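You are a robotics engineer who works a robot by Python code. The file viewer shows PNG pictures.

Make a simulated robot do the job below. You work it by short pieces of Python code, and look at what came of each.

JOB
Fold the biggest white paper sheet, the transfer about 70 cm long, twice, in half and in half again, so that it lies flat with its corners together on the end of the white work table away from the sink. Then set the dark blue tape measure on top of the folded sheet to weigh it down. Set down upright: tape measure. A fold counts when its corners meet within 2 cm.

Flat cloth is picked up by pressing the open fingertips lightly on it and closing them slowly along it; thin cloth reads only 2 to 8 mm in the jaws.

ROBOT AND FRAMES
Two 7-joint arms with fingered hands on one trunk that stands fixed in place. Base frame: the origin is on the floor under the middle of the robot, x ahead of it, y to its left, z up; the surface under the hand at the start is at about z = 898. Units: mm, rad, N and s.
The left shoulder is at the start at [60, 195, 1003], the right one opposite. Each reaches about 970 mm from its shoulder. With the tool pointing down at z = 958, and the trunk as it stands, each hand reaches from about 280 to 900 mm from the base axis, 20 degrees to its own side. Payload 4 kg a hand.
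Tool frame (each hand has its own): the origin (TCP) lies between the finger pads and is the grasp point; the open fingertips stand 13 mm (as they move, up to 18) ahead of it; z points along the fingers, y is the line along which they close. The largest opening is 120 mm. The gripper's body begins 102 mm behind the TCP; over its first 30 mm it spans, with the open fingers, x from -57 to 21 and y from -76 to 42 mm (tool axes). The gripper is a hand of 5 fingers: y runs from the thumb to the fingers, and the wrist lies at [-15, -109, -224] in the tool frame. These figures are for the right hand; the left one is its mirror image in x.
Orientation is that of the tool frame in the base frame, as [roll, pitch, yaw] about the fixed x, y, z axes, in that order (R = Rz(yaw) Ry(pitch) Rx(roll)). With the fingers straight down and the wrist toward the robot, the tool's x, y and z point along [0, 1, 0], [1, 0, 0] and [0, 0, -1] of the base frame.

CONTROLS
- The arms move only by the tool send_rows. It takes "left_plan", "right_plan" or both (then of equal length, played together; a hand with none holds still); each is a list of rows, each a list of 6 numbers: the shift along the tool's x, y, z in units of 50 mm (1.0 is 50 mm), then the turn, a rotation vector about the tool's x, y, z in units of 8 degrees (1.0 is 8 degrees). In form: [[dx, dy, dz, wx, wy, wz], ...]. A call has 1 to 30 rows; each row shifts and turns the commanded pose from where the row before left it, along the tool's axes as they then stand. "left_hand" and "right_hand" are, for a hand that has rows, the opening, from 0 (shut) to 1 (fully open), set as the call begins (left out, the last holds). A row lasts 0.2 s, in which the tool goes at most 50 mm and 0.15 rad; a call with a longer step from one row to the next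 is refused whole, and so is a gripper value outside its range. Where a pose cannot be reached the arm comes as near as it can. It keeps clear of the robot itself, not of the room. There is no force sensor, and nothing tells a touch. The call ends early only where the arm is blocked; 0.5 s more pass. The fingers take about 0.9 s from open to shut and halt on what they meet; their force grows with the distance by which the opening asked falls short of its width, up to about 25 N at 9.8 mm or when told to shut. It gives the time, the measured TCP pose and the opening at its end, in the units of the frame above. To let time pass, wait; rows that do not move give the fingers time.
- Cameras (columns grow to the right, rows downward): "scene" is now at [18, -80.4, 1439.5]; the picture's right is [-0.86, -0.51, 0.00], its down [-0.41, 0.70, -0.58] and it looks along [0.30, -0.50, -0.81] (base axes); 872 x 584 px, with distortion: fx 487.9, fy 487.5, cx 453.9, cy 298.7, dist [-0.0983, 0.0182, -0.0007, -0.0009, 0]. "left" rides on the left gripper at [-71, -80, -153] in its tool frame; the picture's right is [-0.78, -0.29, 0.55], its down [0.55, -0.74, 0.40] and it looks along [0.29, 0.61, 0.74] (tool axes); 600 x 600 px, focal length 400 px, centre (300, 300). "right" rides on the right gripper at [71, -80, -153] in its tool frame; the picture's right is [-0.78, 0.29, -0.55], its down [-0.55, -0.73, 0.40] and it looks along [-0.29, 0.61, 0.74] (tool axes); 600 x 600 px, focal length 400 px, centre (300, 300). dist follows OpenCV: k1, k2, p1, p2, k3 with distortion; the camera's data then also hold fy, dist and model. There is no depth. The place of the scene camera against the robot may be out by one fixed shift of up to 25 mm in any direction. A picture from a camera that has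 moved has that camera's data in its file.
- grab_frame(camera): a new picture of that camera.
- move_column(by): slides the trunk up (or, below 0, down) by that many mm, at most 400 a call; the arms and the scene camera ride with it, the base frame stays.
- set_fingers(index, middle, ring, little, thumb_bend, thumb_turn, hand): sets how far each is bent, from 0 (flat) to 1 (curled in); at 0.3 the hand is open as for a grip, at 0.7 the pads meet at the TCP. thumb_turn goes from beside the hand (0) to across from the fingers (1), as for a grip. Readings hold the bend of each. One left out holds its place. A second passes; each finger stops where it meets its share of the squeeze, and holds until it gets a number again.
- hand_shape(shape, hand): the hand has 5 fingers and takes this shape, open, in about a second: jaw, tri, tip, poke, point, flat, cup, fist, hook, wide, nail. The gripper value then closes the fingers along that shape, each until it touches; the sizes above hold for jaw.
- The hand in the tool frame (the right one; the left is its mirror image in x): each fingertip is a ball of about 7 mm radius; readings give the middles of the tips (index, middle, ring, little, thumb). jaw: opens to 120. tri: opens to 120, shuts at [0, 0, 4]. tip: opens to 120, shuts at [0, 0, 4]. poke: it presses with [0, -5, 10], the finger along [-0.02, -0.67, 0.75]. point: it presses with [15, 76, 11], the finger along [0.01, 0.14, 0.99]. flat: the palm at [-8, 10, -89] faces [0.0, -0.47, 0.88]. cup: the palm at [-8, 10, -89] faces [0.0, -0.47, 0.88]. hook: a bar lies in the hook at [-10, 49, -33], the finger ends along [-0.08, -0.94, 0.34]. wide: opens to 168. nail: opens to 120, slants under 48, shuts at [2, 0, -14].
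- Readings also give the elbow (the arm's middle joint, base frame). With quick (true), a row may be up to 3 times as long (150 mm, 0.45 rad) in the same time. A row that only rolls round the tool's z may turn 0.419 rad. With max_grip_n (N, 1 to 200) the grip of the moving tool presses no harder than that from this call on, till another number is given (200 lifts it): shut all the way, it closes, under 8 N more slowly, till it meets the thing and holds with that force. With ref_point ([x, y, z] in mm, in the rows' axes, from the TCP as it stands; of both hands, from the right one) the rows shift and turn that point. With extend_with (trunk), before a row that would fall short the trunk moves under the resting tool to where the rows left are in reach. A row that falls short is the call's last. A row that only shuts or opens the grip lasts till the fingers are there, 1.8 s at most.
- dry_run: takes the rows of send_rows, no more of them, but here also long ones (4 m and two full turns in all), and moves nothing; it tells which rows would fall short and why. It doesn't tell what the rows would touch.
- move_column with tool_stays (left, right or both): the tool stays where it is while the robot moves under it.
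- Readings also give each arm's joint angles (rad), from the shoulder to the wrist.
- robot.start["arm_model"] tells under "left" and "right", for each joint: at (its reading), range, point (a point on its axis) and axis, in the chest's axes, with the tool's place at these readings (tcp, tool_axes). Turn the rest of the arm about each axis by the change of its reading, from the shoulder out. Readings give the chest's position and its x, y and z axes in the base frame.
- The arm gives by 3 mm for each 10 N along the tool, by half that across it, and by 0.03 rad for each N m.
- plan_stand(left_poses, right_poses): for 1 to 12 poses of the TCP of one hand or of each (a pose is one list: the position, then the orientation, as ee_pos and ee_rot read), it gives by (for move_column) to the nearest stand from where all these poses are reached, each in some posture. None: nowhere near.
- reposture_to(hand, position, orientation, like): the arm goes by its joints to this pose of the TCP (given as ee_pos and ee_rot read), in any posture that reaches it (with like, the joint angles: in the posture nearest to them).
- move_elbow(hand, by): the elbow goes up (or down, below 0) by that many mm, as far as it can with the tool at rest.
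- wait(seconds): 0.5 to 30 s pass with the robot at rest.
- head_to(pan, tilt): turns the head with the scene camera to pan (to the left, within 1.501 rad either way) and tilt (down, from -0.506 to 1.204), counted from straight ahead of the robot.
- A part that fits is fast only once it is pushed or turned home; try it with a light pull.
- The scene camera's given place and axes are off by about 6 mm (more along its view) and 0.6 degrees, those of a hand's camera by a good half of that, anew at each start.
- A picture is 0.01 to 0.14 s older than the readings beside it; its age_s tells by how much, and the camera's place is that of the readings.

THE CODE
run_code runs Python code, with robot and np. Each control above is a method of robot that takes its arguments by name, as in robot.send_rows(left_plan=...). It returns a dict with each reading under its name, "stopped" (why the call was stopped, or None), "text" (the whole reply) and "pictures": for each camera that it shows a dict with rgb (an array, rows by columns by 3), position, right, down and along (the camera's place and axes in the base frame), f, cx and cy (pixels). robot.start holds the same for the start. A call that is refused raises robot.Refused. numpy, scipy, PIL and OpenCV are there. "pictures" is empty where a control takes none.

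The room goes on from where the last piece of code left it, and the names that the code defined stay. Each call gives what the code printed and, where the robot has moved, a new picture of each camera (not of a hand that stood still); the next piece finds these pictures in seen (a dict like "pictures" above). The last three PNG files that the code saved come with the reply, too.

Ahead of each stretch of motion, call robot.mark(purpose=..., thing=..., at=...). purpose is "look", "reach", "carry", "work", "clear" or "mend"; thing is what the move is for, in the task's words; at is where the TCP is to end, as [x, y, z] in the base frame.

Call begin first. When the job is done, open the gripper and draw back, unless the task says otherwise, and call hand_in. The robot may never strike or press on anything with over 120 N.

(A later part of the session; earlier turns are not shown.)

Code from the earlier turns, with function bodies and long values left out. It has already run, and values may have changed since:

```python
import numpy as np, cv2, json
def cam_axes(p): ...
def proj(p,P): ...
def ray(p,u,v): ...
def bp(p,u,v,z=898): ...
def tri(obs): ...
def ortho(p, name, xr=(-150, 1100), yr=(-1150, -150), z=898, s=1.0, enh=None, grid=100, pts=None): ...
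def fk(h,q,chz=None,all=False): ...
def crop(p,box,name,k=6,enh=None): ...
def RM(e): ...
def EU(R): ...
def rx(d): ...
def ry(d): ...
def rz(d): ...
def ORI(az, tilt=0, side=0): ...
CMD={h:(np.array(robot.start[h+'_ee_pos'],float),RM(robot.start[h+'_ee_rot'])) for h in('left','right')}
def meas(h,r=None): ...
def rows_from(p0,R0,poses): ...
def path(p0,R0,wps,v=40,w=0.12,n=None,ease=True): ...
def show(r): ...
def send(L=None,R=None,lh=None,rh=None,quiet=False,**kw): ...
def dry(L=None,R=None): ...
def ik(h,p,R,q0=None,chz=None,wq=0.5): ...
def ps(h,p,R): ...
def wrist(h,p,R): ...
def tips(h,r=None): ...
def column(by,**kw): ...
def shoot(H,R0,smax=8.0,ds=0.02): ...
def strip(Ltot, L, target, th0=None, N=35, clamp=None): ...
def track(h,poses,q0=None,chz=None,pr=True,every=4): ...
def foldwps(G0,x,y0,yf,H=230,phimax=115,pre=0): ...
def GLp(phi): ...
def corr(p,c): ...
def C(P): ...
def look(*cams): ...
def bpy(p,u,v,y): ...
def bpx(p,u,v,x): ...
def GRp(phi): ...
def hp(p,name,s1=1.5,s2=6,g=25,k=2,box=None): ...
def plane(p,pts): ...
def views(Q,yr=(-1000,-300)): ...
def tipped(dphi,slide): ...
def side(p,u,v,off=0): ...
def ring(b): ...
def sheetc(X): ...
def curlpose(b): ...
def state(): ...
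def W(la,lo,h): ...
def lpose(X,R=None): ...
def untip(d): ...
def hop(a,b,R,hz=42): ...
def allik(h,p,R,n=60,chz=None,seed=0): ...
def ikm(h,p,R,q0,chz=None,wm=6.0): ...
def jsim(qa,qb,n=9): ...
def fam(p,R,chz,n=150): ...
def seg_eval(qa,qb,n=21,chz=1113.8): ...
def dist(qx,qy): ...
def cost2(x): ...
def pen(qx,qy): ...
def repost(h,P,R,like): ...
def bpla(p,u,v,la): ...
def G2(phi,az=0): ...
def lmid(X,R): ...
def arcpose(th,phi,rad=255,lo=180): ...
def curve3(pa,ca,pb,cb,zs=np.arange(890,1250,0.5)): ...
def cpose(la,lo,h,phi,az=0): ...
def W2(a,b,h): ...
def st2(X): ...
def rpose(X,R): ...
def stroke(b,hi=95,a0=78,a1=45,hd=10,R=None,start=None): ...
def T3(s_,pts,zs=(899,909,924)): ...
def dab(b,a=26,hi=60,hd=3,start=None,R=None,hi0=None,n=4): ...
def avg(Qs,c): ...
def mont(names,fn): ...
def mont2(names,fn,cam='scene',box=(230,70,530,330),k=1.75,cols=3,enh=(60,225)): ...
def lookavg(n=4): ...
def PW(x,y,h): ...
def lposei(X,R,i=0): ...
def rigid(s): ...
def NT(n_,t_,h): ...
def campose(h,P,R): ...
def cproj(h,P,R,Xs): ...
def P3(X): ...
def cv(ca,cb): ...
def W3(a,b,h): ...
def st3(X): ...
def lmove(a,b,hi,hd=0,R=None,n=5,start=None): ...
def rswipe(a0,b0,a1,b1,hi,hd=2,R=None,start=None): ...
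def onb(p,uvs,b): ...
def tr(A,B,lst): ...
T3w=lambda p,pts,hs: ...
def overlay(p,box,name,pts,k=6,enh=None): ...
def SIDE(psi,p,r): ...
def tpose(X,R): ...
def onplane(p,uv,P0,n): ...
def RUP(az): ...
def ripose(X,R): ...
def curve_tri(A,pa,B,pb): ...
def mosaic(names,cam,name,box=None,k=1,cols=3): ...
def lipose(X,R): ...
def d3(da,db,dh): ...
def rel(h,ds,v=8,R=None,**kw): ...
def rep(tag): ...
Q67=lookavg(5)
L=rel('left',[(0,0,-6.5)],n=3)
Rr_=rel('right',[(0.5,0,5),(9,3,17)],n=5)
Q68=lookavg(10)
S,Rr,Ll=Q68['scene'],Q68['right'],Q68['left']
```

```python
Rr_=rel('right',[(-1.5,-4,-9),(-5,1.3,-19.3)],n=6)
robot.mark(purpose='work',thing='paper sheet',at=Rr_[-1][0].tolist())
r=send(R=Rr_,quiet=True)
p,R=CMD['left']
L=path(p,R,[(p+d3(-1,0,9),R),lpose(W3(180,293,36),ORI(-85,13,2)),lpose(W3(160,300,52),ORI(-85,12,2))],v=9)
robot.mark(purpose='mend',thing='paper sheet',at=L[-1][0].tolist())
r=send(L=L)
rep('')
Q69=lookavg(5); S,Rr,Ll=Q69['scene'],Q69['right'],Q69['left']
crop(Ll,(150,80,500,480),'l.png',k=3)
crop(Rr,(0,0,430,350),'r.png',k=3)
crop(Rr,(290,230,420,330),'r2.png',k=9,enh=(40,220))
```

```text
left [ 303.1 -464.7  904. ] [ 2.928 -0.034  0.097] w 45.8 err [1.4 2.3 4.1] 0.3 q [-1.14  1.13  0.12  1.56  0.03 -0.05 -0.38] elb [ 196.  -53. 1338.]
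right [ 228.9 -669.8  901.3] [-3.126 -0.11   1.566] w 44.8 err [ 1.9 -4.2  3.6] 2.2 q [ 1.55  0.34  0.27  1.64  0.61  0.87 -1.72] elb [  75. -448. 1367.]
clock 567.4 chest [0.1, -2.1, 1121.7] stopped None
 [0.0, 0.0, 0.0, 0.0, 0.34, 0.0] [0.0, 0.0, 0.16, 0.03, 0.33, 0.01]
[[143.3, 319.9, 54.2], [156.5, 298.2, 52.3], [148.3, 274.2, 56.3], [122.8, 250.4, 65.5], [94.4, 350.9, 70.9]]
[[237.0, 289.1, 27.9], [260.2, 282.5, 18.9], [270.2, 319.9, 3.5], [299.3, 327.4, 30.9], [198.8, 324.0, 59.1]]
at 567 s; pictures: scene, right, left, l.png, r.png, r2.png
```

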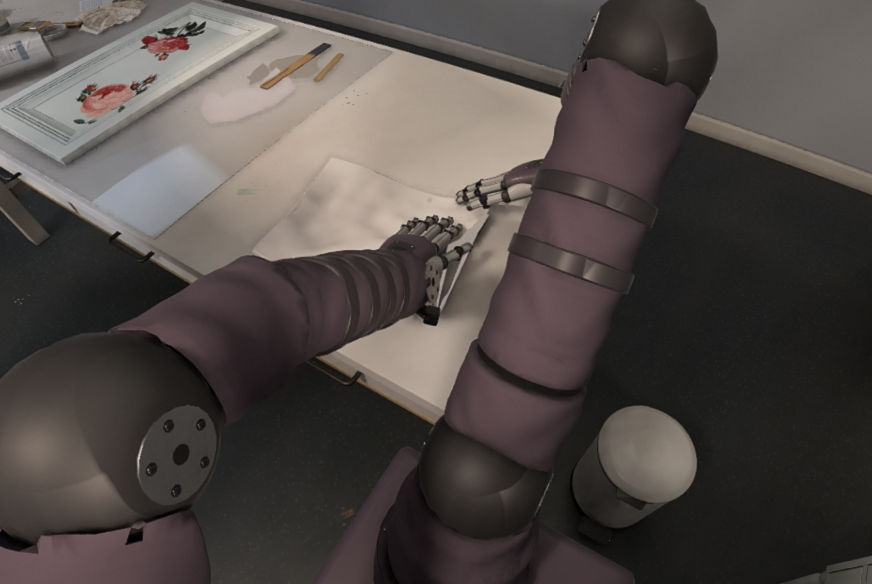

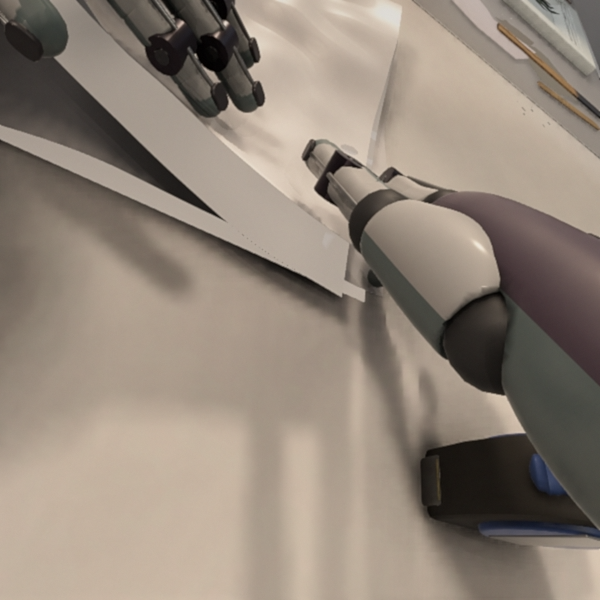

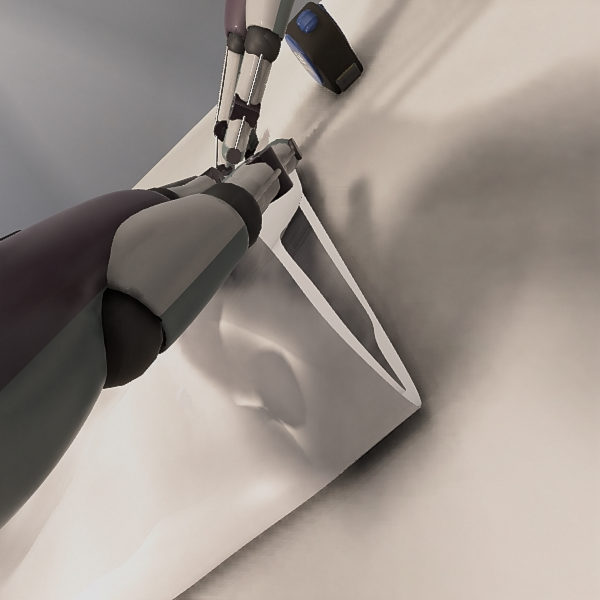

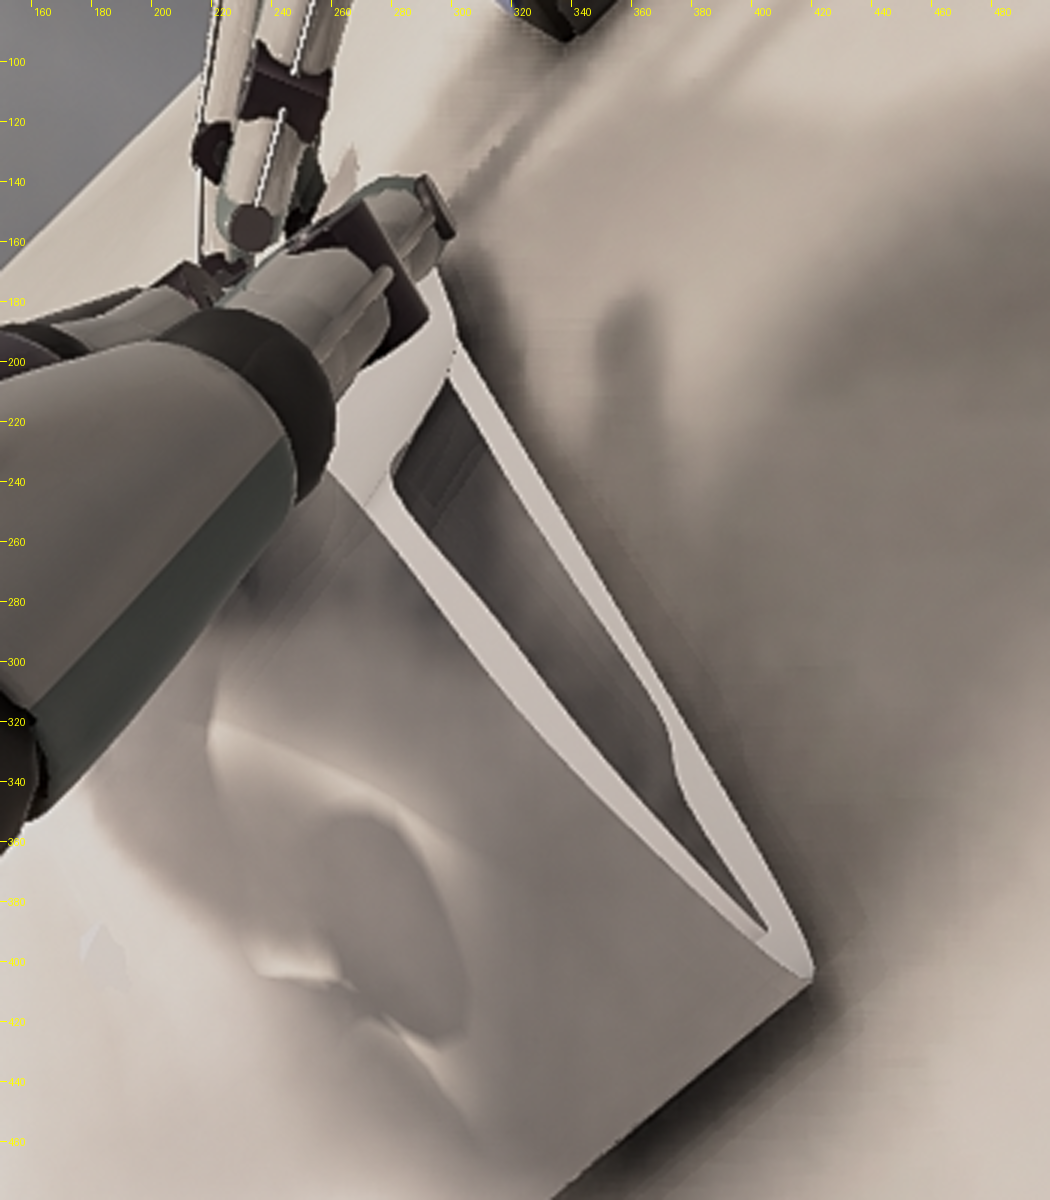

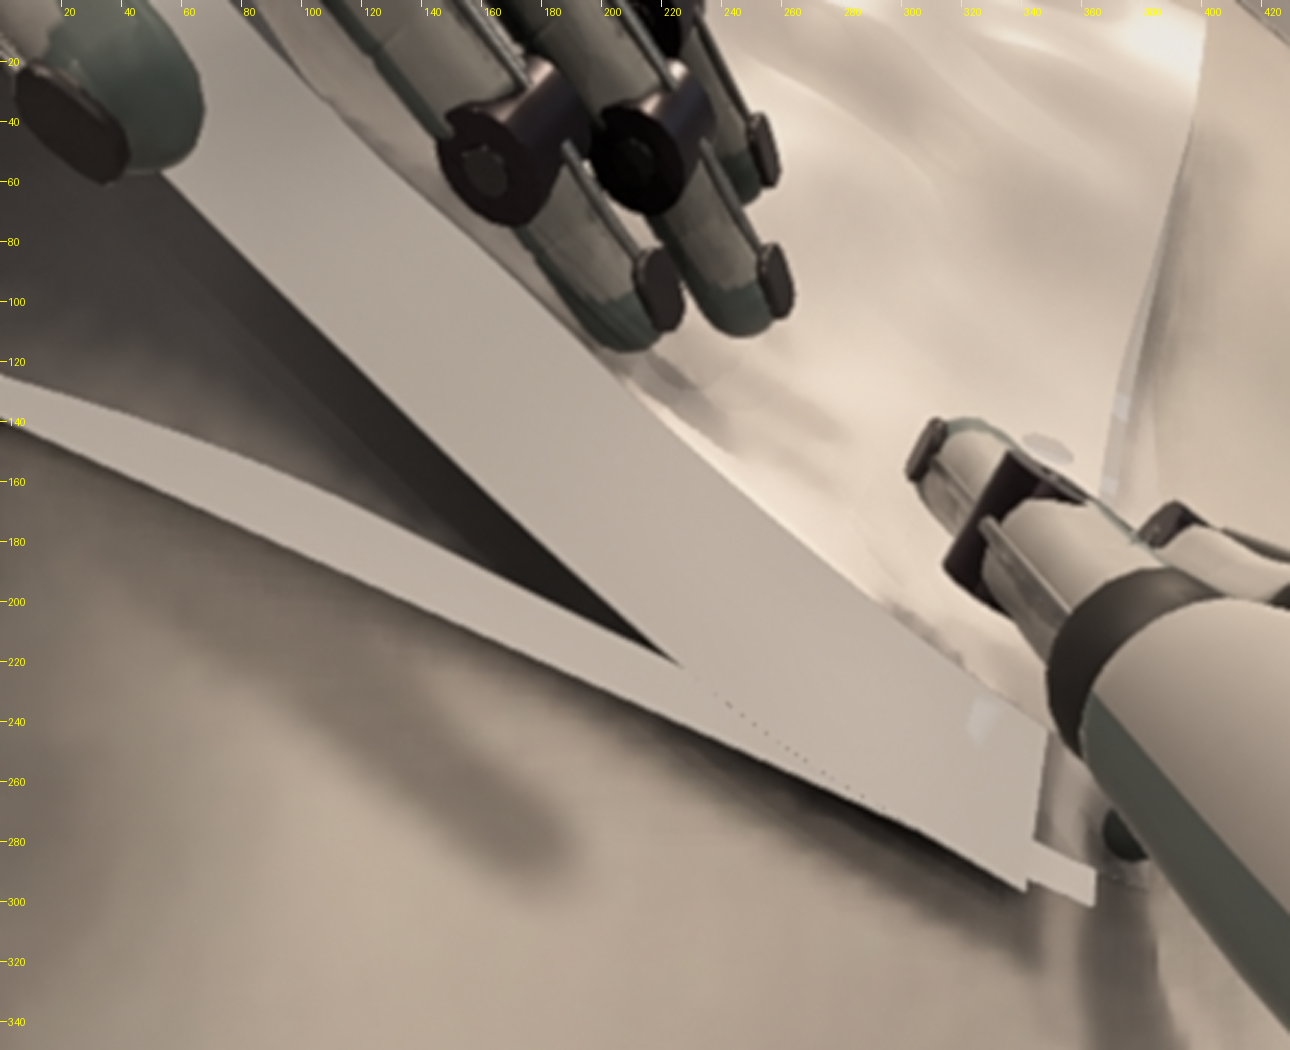

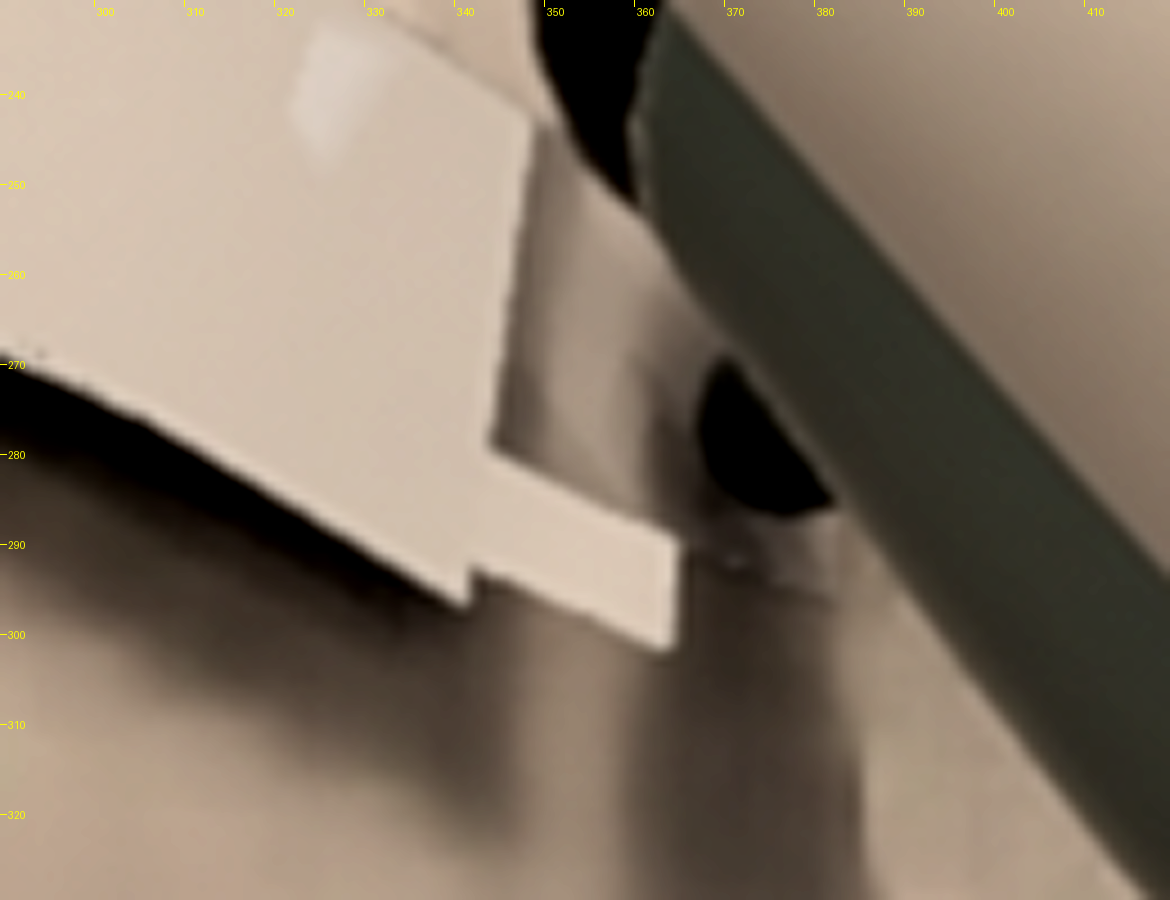

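```python
T3w(Rr,[('B1c',(364.5,302)),('T1c',(382,297)),('T2c',(341.5,297))],[0,2,4,6,8])
RLc=ORI(-85,15,2)
L=path(*CMD['left'],[lpose(W3(160,304,32),RLc),lpose(W3(167,305,16),RLc),lpose(W3(174,303,9.5),RLc)],v=7)
robot.mark(purpose='work',thing='paper sheet',at=L[-1][0].tolist())
r=send(L=L)
rep('')
Q70=lookavg(5); S,Rr,Ll=Q70['scene'],Q70['right'],Q70['left']
crop(Ll,(150,80,500,480),'l.png',k=3)
crop(Rr,(0,0,430,350),'r.png',k=3)
crop(Rr,(290,230,420,330),'r2.png',k=9,enh=(40,220))
```

```text
B1c [[262.0, 340.0, 0.0], [261.0, 341.0, 2.0], [259.0, 343.0, 4.0], [258.0, 345.0, 6.0], [257.0, 346.0, 8.0]]
T1c [[274.0, 331.0, 0.0], [273.0, 332.0, 2.0], [271.0, 334.0, 4.0], [270.0, 336.0, 6.0], [268.0, 338.0, 8.0]]
T2c [[246.0, 343.0, 0.0], [245.0, 345.0, 2.0], [244.0, 346.0, 4.0], [243.0, 348.0, 6.0], [242.0, 350.0, 8.0]]
left [ 301.6 -483.8  858.5] [ 2.881 -0.03   0.1  ] w 45.8 err [0.2 0.2 7.4] 0.3 q [-1.1   1.25  0.15  1.51  0.01 -0.16 -0.4 ] elb [ 207.  -74. 1298.]
right [ 229.1 -667.9  903.8] [-3.125 -0.111  1.57 ] w 44.8 err [ 2.1 -2.3  6.1] 2.2 q [ 1.55  0.34  0.27  1.64  0.61  0.88 -1.72] elb [  75. -448. 1367.]
clock 569.9 chest [0.0, -1.9, 1121.7] stopped None
 [0.0, 0.0, 0.0, 0.0, 0.34, 0.0] [0.0, 0.0, 0.16, 0.03, 0.33, 0.02]
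[[159.5, 324.1, 13.8], [172.7, 302.4, 12.3], [164.3, 278.4, 15.8], [138.4, 254.6, 23.6], [109.9, 355.1, 28.5]]
[[234.7, 288.5, 30.3], [257.9, 281.9, 21.2], [268.2, 319.2, 6.6], [297.2, 326.5, 33.3], [196.7, 323.6, 61.5]]
at 570 s; pictures: scene, left, l.png, r.png, r2.png
```

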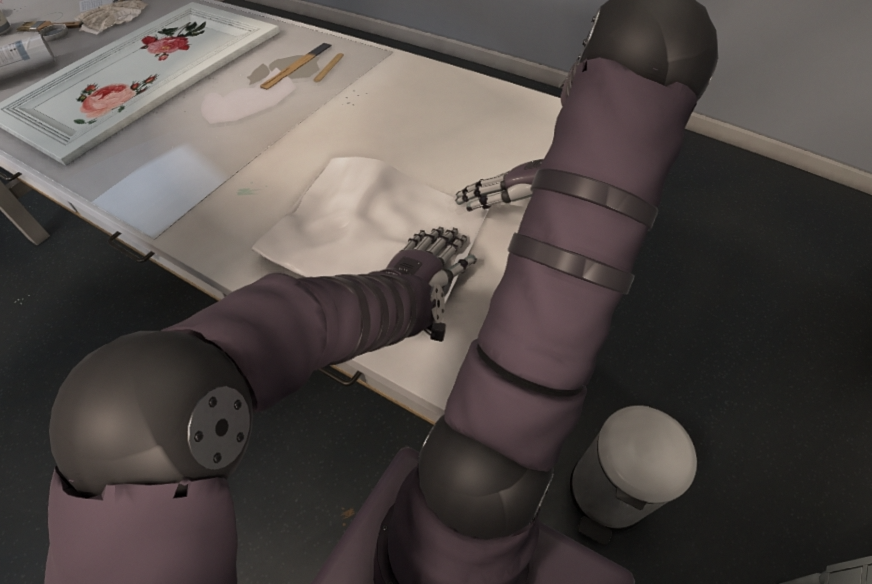

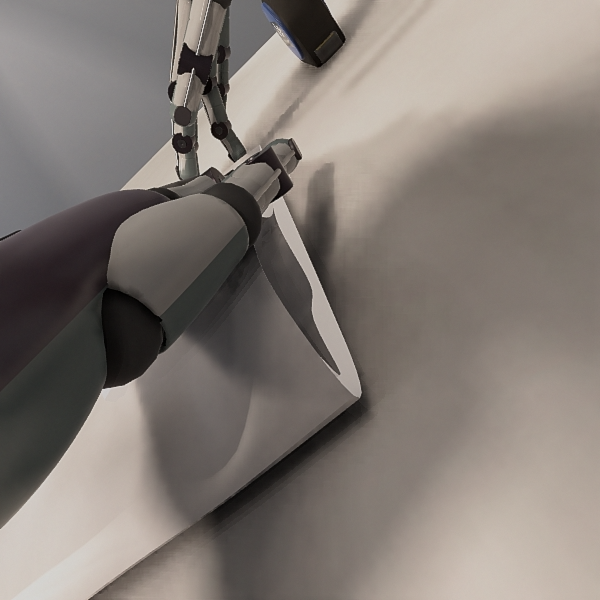

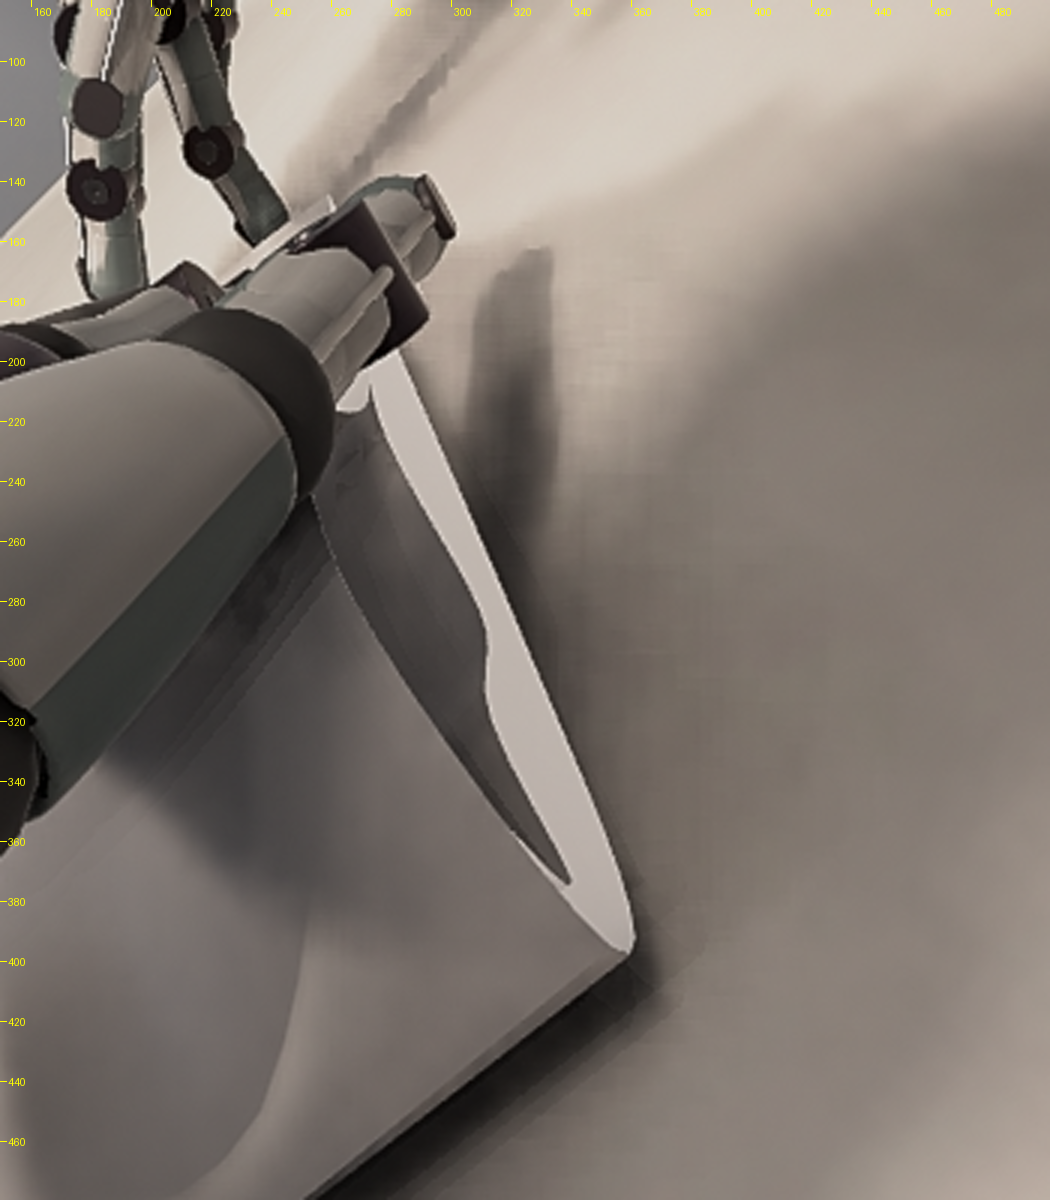

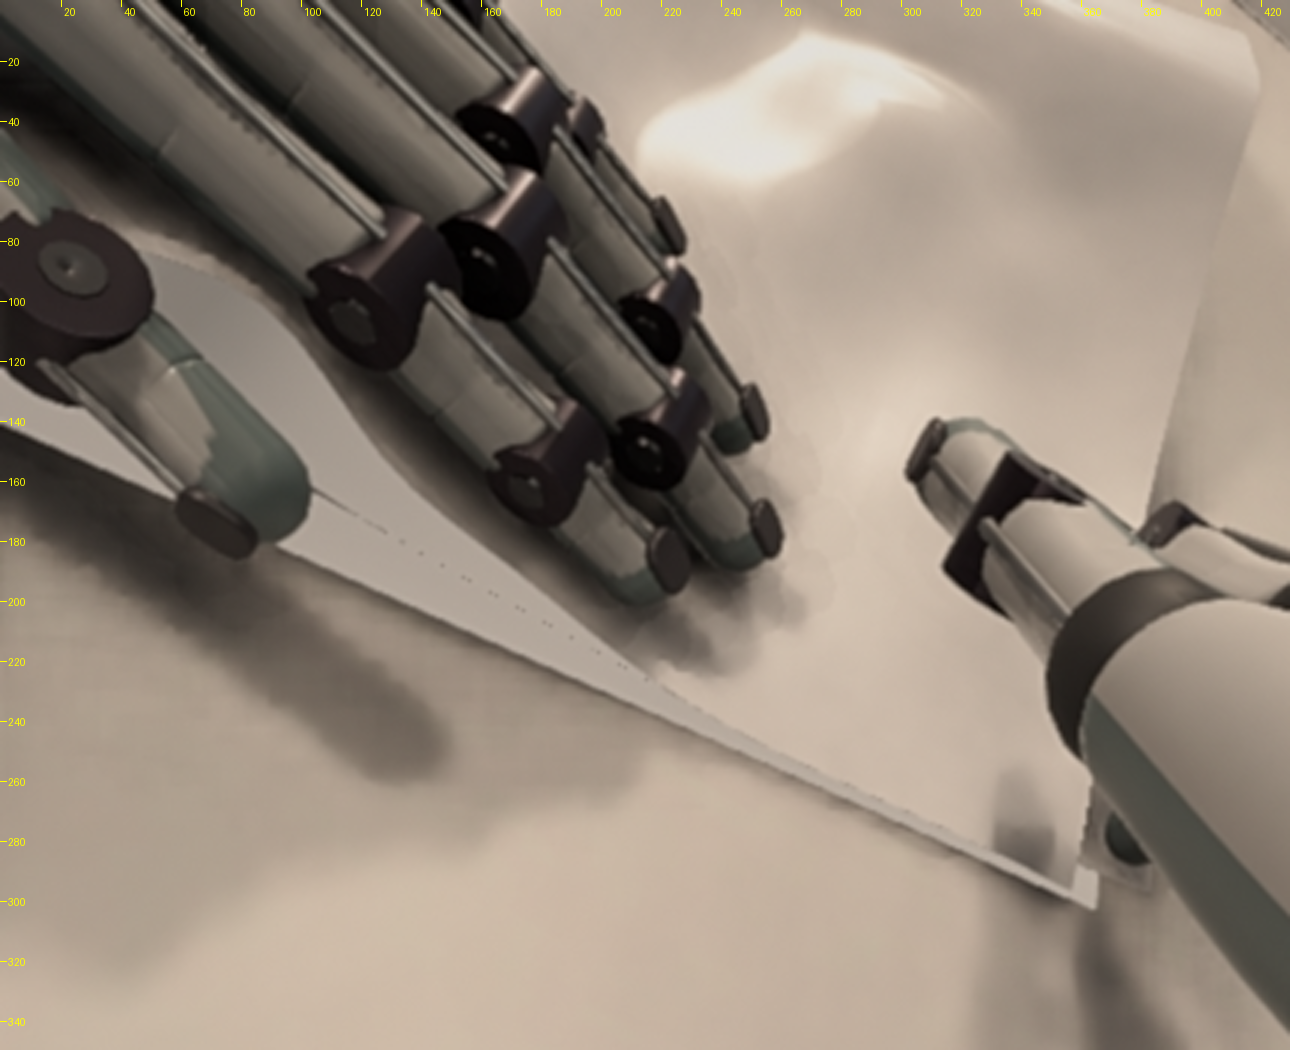

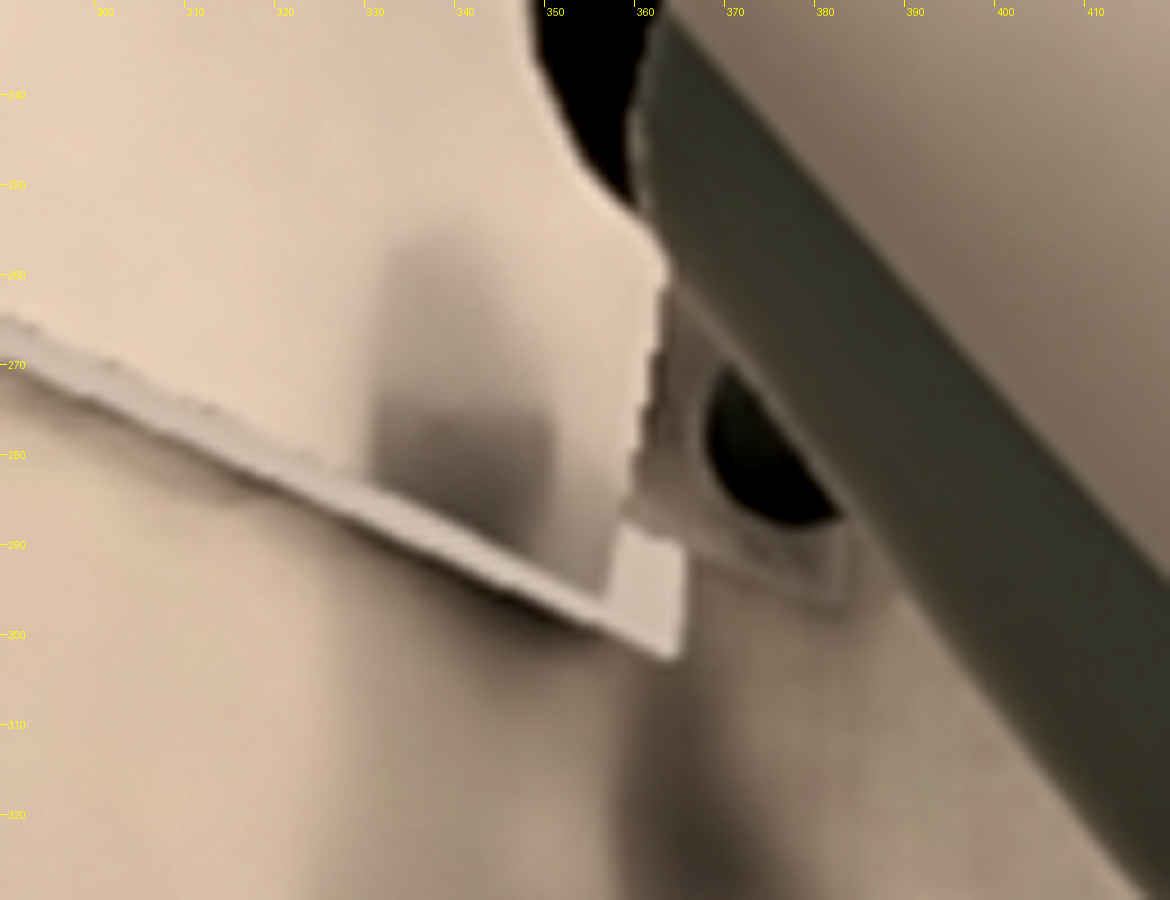

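```python
T3w(Rr,[('B1c',(365,303)),('T1c',(383,297.5)),('B2c',(356.5,297))],[0,2,4,6,8])
L=rel('left',[(2,-1.5,-2),(8,-5,-3)],n=5)
robot.mark(purpose='work',thing='paper sheet',at=L[-1][0].tolist())
r=send(L=L)
rep('')
Q71=lookavg(8); S,Rr,Ll=Q71['scene'],Q71['right'],Q71['left']
crop(Ll,(150,80,500,480),'l.png',k=3)
crop(Rr,(0,0,430,350),'r.png',k=3)
crop(Rr,(320,255,400,315),'r2.png',k=14,enh=(60,215))
```

```text
B1c [[262.0, 340.0, 0.0], [261.0, 342.0, 2.0], [259.0, 343.0, 4.0], [258.0, 345.0, 6.0], [257.0, 346.0, 8.0]]
T1c [[275.0, 330.0, 0.0], [273.0, 332.0, 2.0], [272.0, 334.0, 4.0], [270.0, 336.0, 6.0], [269.0, 337.0, 8.0]]
B2c [[256.0, 338.0, 0.0], [255.0, 340.0, 2.0], [254.0, 342.0, 4.0], [252.0, 343.0, 6.0], [251.0, 345.0, 8.0]]
left [ 309.2 -489.   854.1] [ 2.879 -0.03   0.1  ] w 45.8 err [1.5 2.  6. ] 0.3 q [-1.09  1.28  0.16  1.47 -0.01 -0.15 -0.4 ] elb [ 216.  -76. 1290.]
right [ 229.5 -668.   903.7] [-3.125 -0.111  1.57 ] w 44.8 err [ 2.5 -2.4  6. ] 2.2 q [ 1.55  0.34  0.27  1.64  0.61  0.88 -1.72] elb [  75. -448. 1367.]
clock 571.5 chest [0.1, -2.0, 1121.7] stopped None
 [0.0, 0.0, 0.0, 0.0, 0.34, 0.0] [0.0, 0.0, 0.17, 0.02, 0.32, 0.01]
[[165.8, 317.6, 9.7], [179.0, 295.8, 8.2], [170.6, 271.8, 11.6], [144.7, 248.0, 19.4], [116.2, 348.5, 24.2]]
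[[234.9, 288.1, 30.2], [258.0, 281.5, 21.1], [269.7, 321.1, 5.6], [297.4, 326.1, 33.2], [196.9, 323.2, 61.4]]
at 572 s; pictures: scene, left, l.png, r.png, r2.png
```

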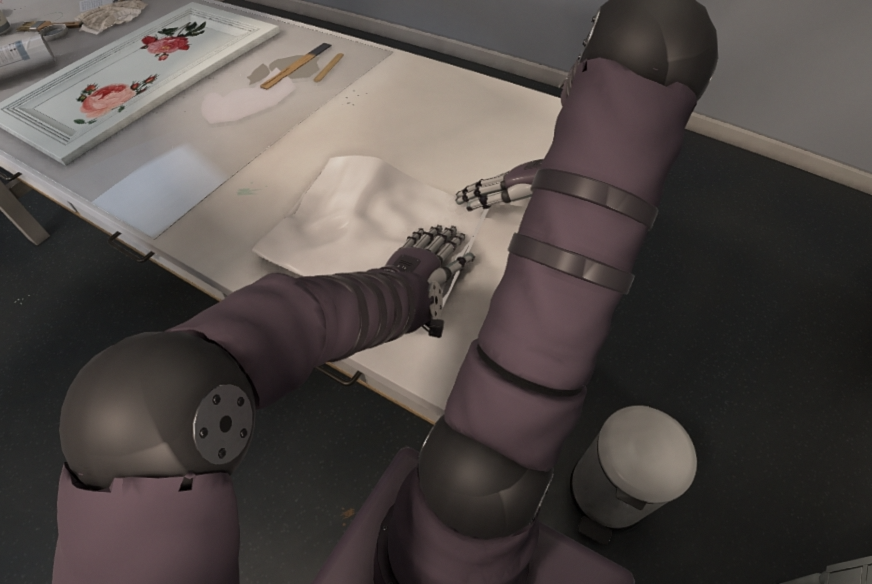

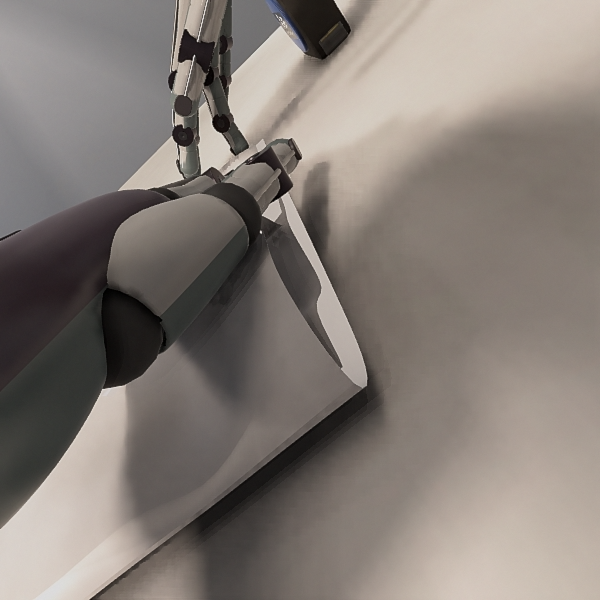

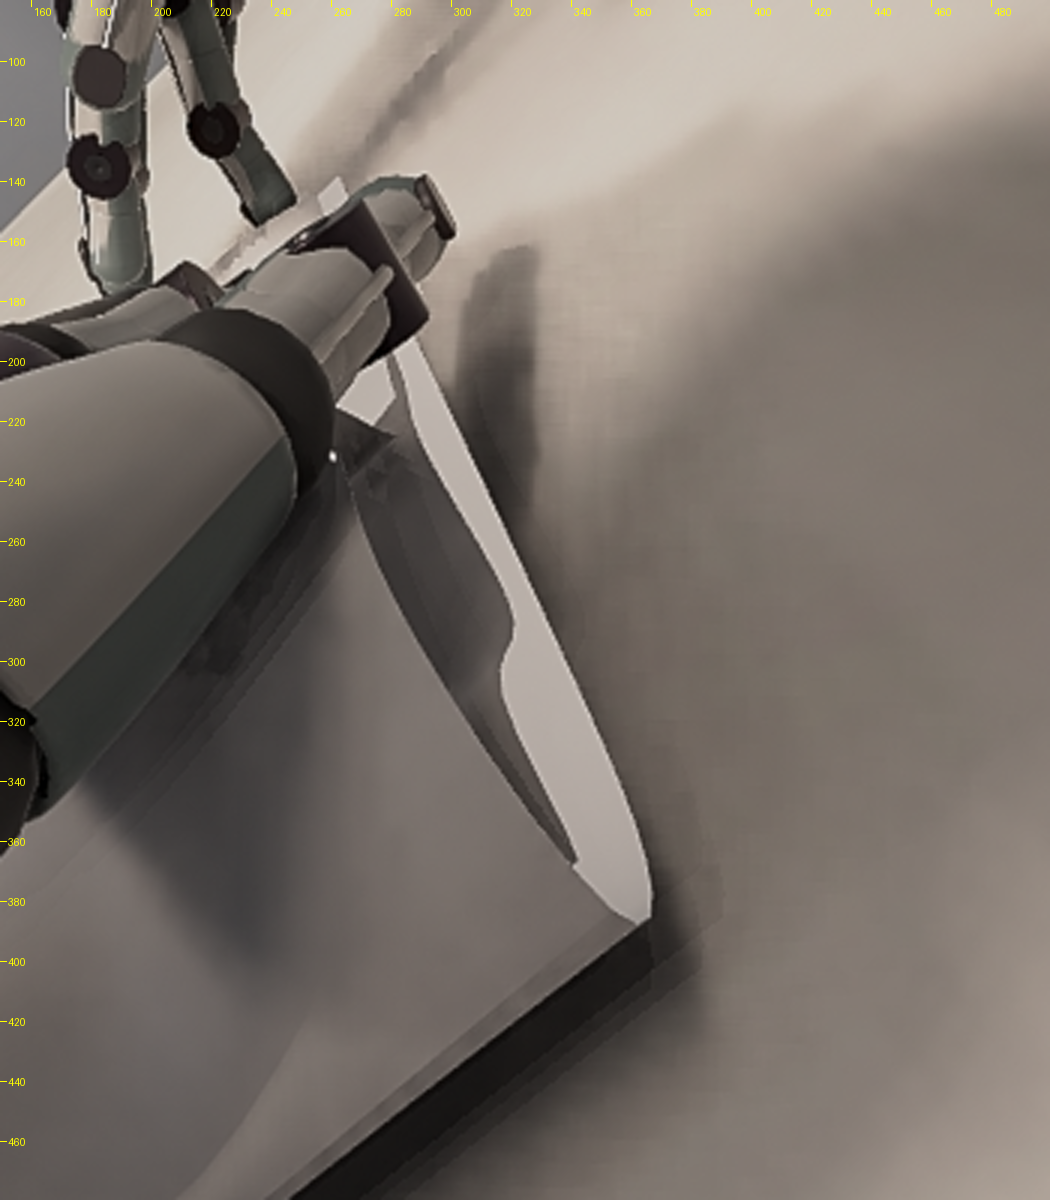

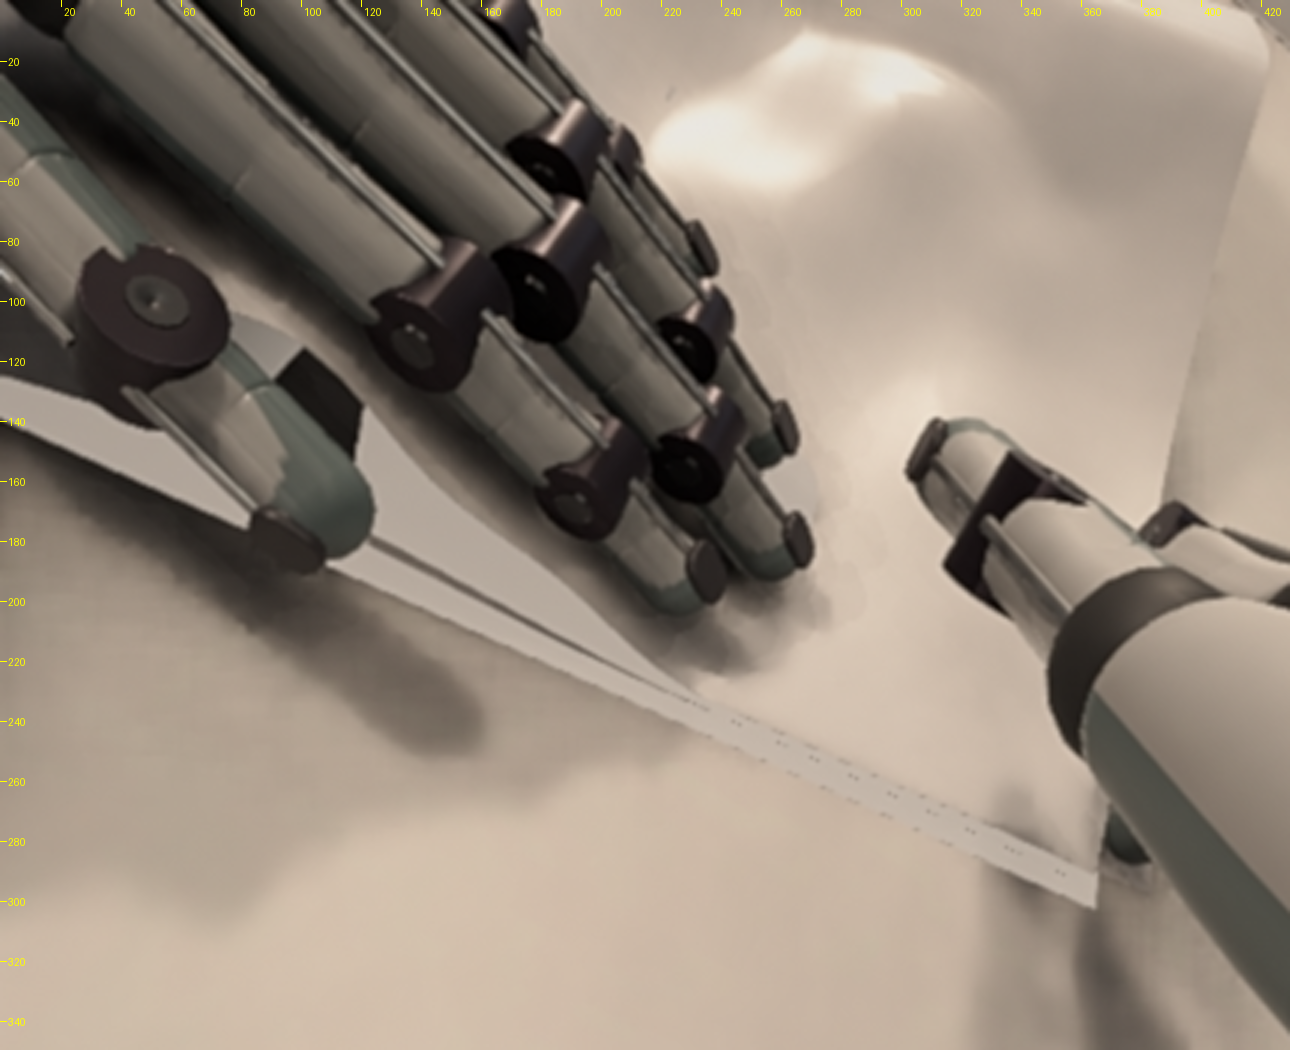

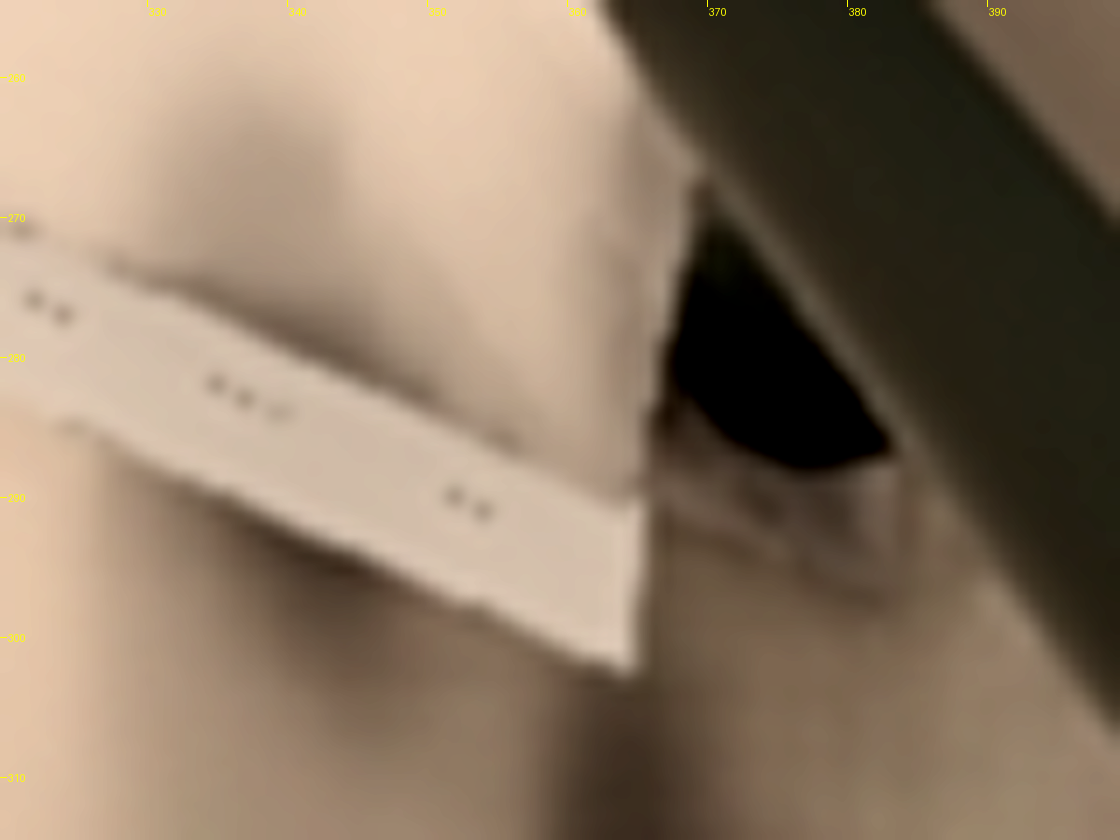

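```python
Q71=lookavg(25); S,Rr,Ll=Q71['scene'],Q71['right'],Q71['left']
g=Rr['rgb'].astype(float).mean(2)
print(g[286:303,346:368].round().astype(int))
def gcrop(g,box,name,k,lo,hi):
    im=np.clip((g-lo)*255/(hi-lo),0,255).astype(np.uint8)
    crop({'rgb':np.dstack([im]*3)},box,name,k=k)
m=np.median(g[293:298,355:361]); gcrop(g,(310,255,390,315),'r.png',14,m-8,m+8)
g0=Q70['right']['rgb'].astype(float).mean(2); m=np.median(g0[293:298,359:363]); gcrop(g0,(310,255,390,315),'r2.png',14,m-15,m+10)
crop(S,(235,100,540,360),'s.png',k=4)
```

```text
[[172 173 173 174 175 174 171 165 152 142 140 150 154 155 157 156 154 151
  148 138 104  86]
 [173 173 173 173 173 174 175 174 170 161 151 151 153 155 155 155 152 150
  149 141 109  94]
 [173 173 173 173 174 175 175 176 175 174 170 167 162 158 156 153 151 150
  147 137 112 103]
 [173 174 174 173 175 174 169 175 177 176 175 175 173 169 162 157 151 148
  141 128 113 113]
 [173 174 174 174 176 169 153 168 170 174 175 175 175 175 173 169 160 151
  145 140 119 113]
 [174 174 174 174 175 175 171 169 153 169 175 174 175 175 176 175 173 167
  163 161 122 105]
 [175 174 175 174 175 176 178 176 170 175 175 175 175 175 175 176 177 176
  176 165 119 100]
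 [176 178 177 175 175 176 176 176 176 176 176 175 175 175 176 176 176 177
  178 163 119 101]
 [157 170 177 178 177 176 176 176 176 176 175 175 175 175 176 176 176 177
  178 164 121 105]
 [112 134 158 172 177 178 177 176 176 176 176 176 176 176 176 176 176 177
  178 162 122 108]
 [ 96 105 120 140 161 172 178 179 179 178 176 176 176 176 176 176 176 177
  176 155 118 108]
 [101 104 108 116 127 144 163 171 173 177 179 178 177 176 176 176 176 177
  174 146 115 109]
 [105 109 113 116 118 124 130 132 139 160 173 178 178 177 177 176 176 178
  173 138 111 109]
 [108 112 116 120 123 124 124 121 122 132 145 164 173 177 178 177 176 178
  172 136 109 108]
 [110 114 117 120 123 125 125 125 125 124 126 134 146 163 173 178 179 181
  174 136 108 107]
 [112 114 117 120 122 124 125 126 127 126 125 122 123 131 145 162 170 174
  172 136 107 106]
 [114 115 117 120 122 124 125 126 127 127 126 123 120 116 118 124 124 136
  152 128 105 105]]
at 572 s; pictures: r.png, r2.png, s.png
```

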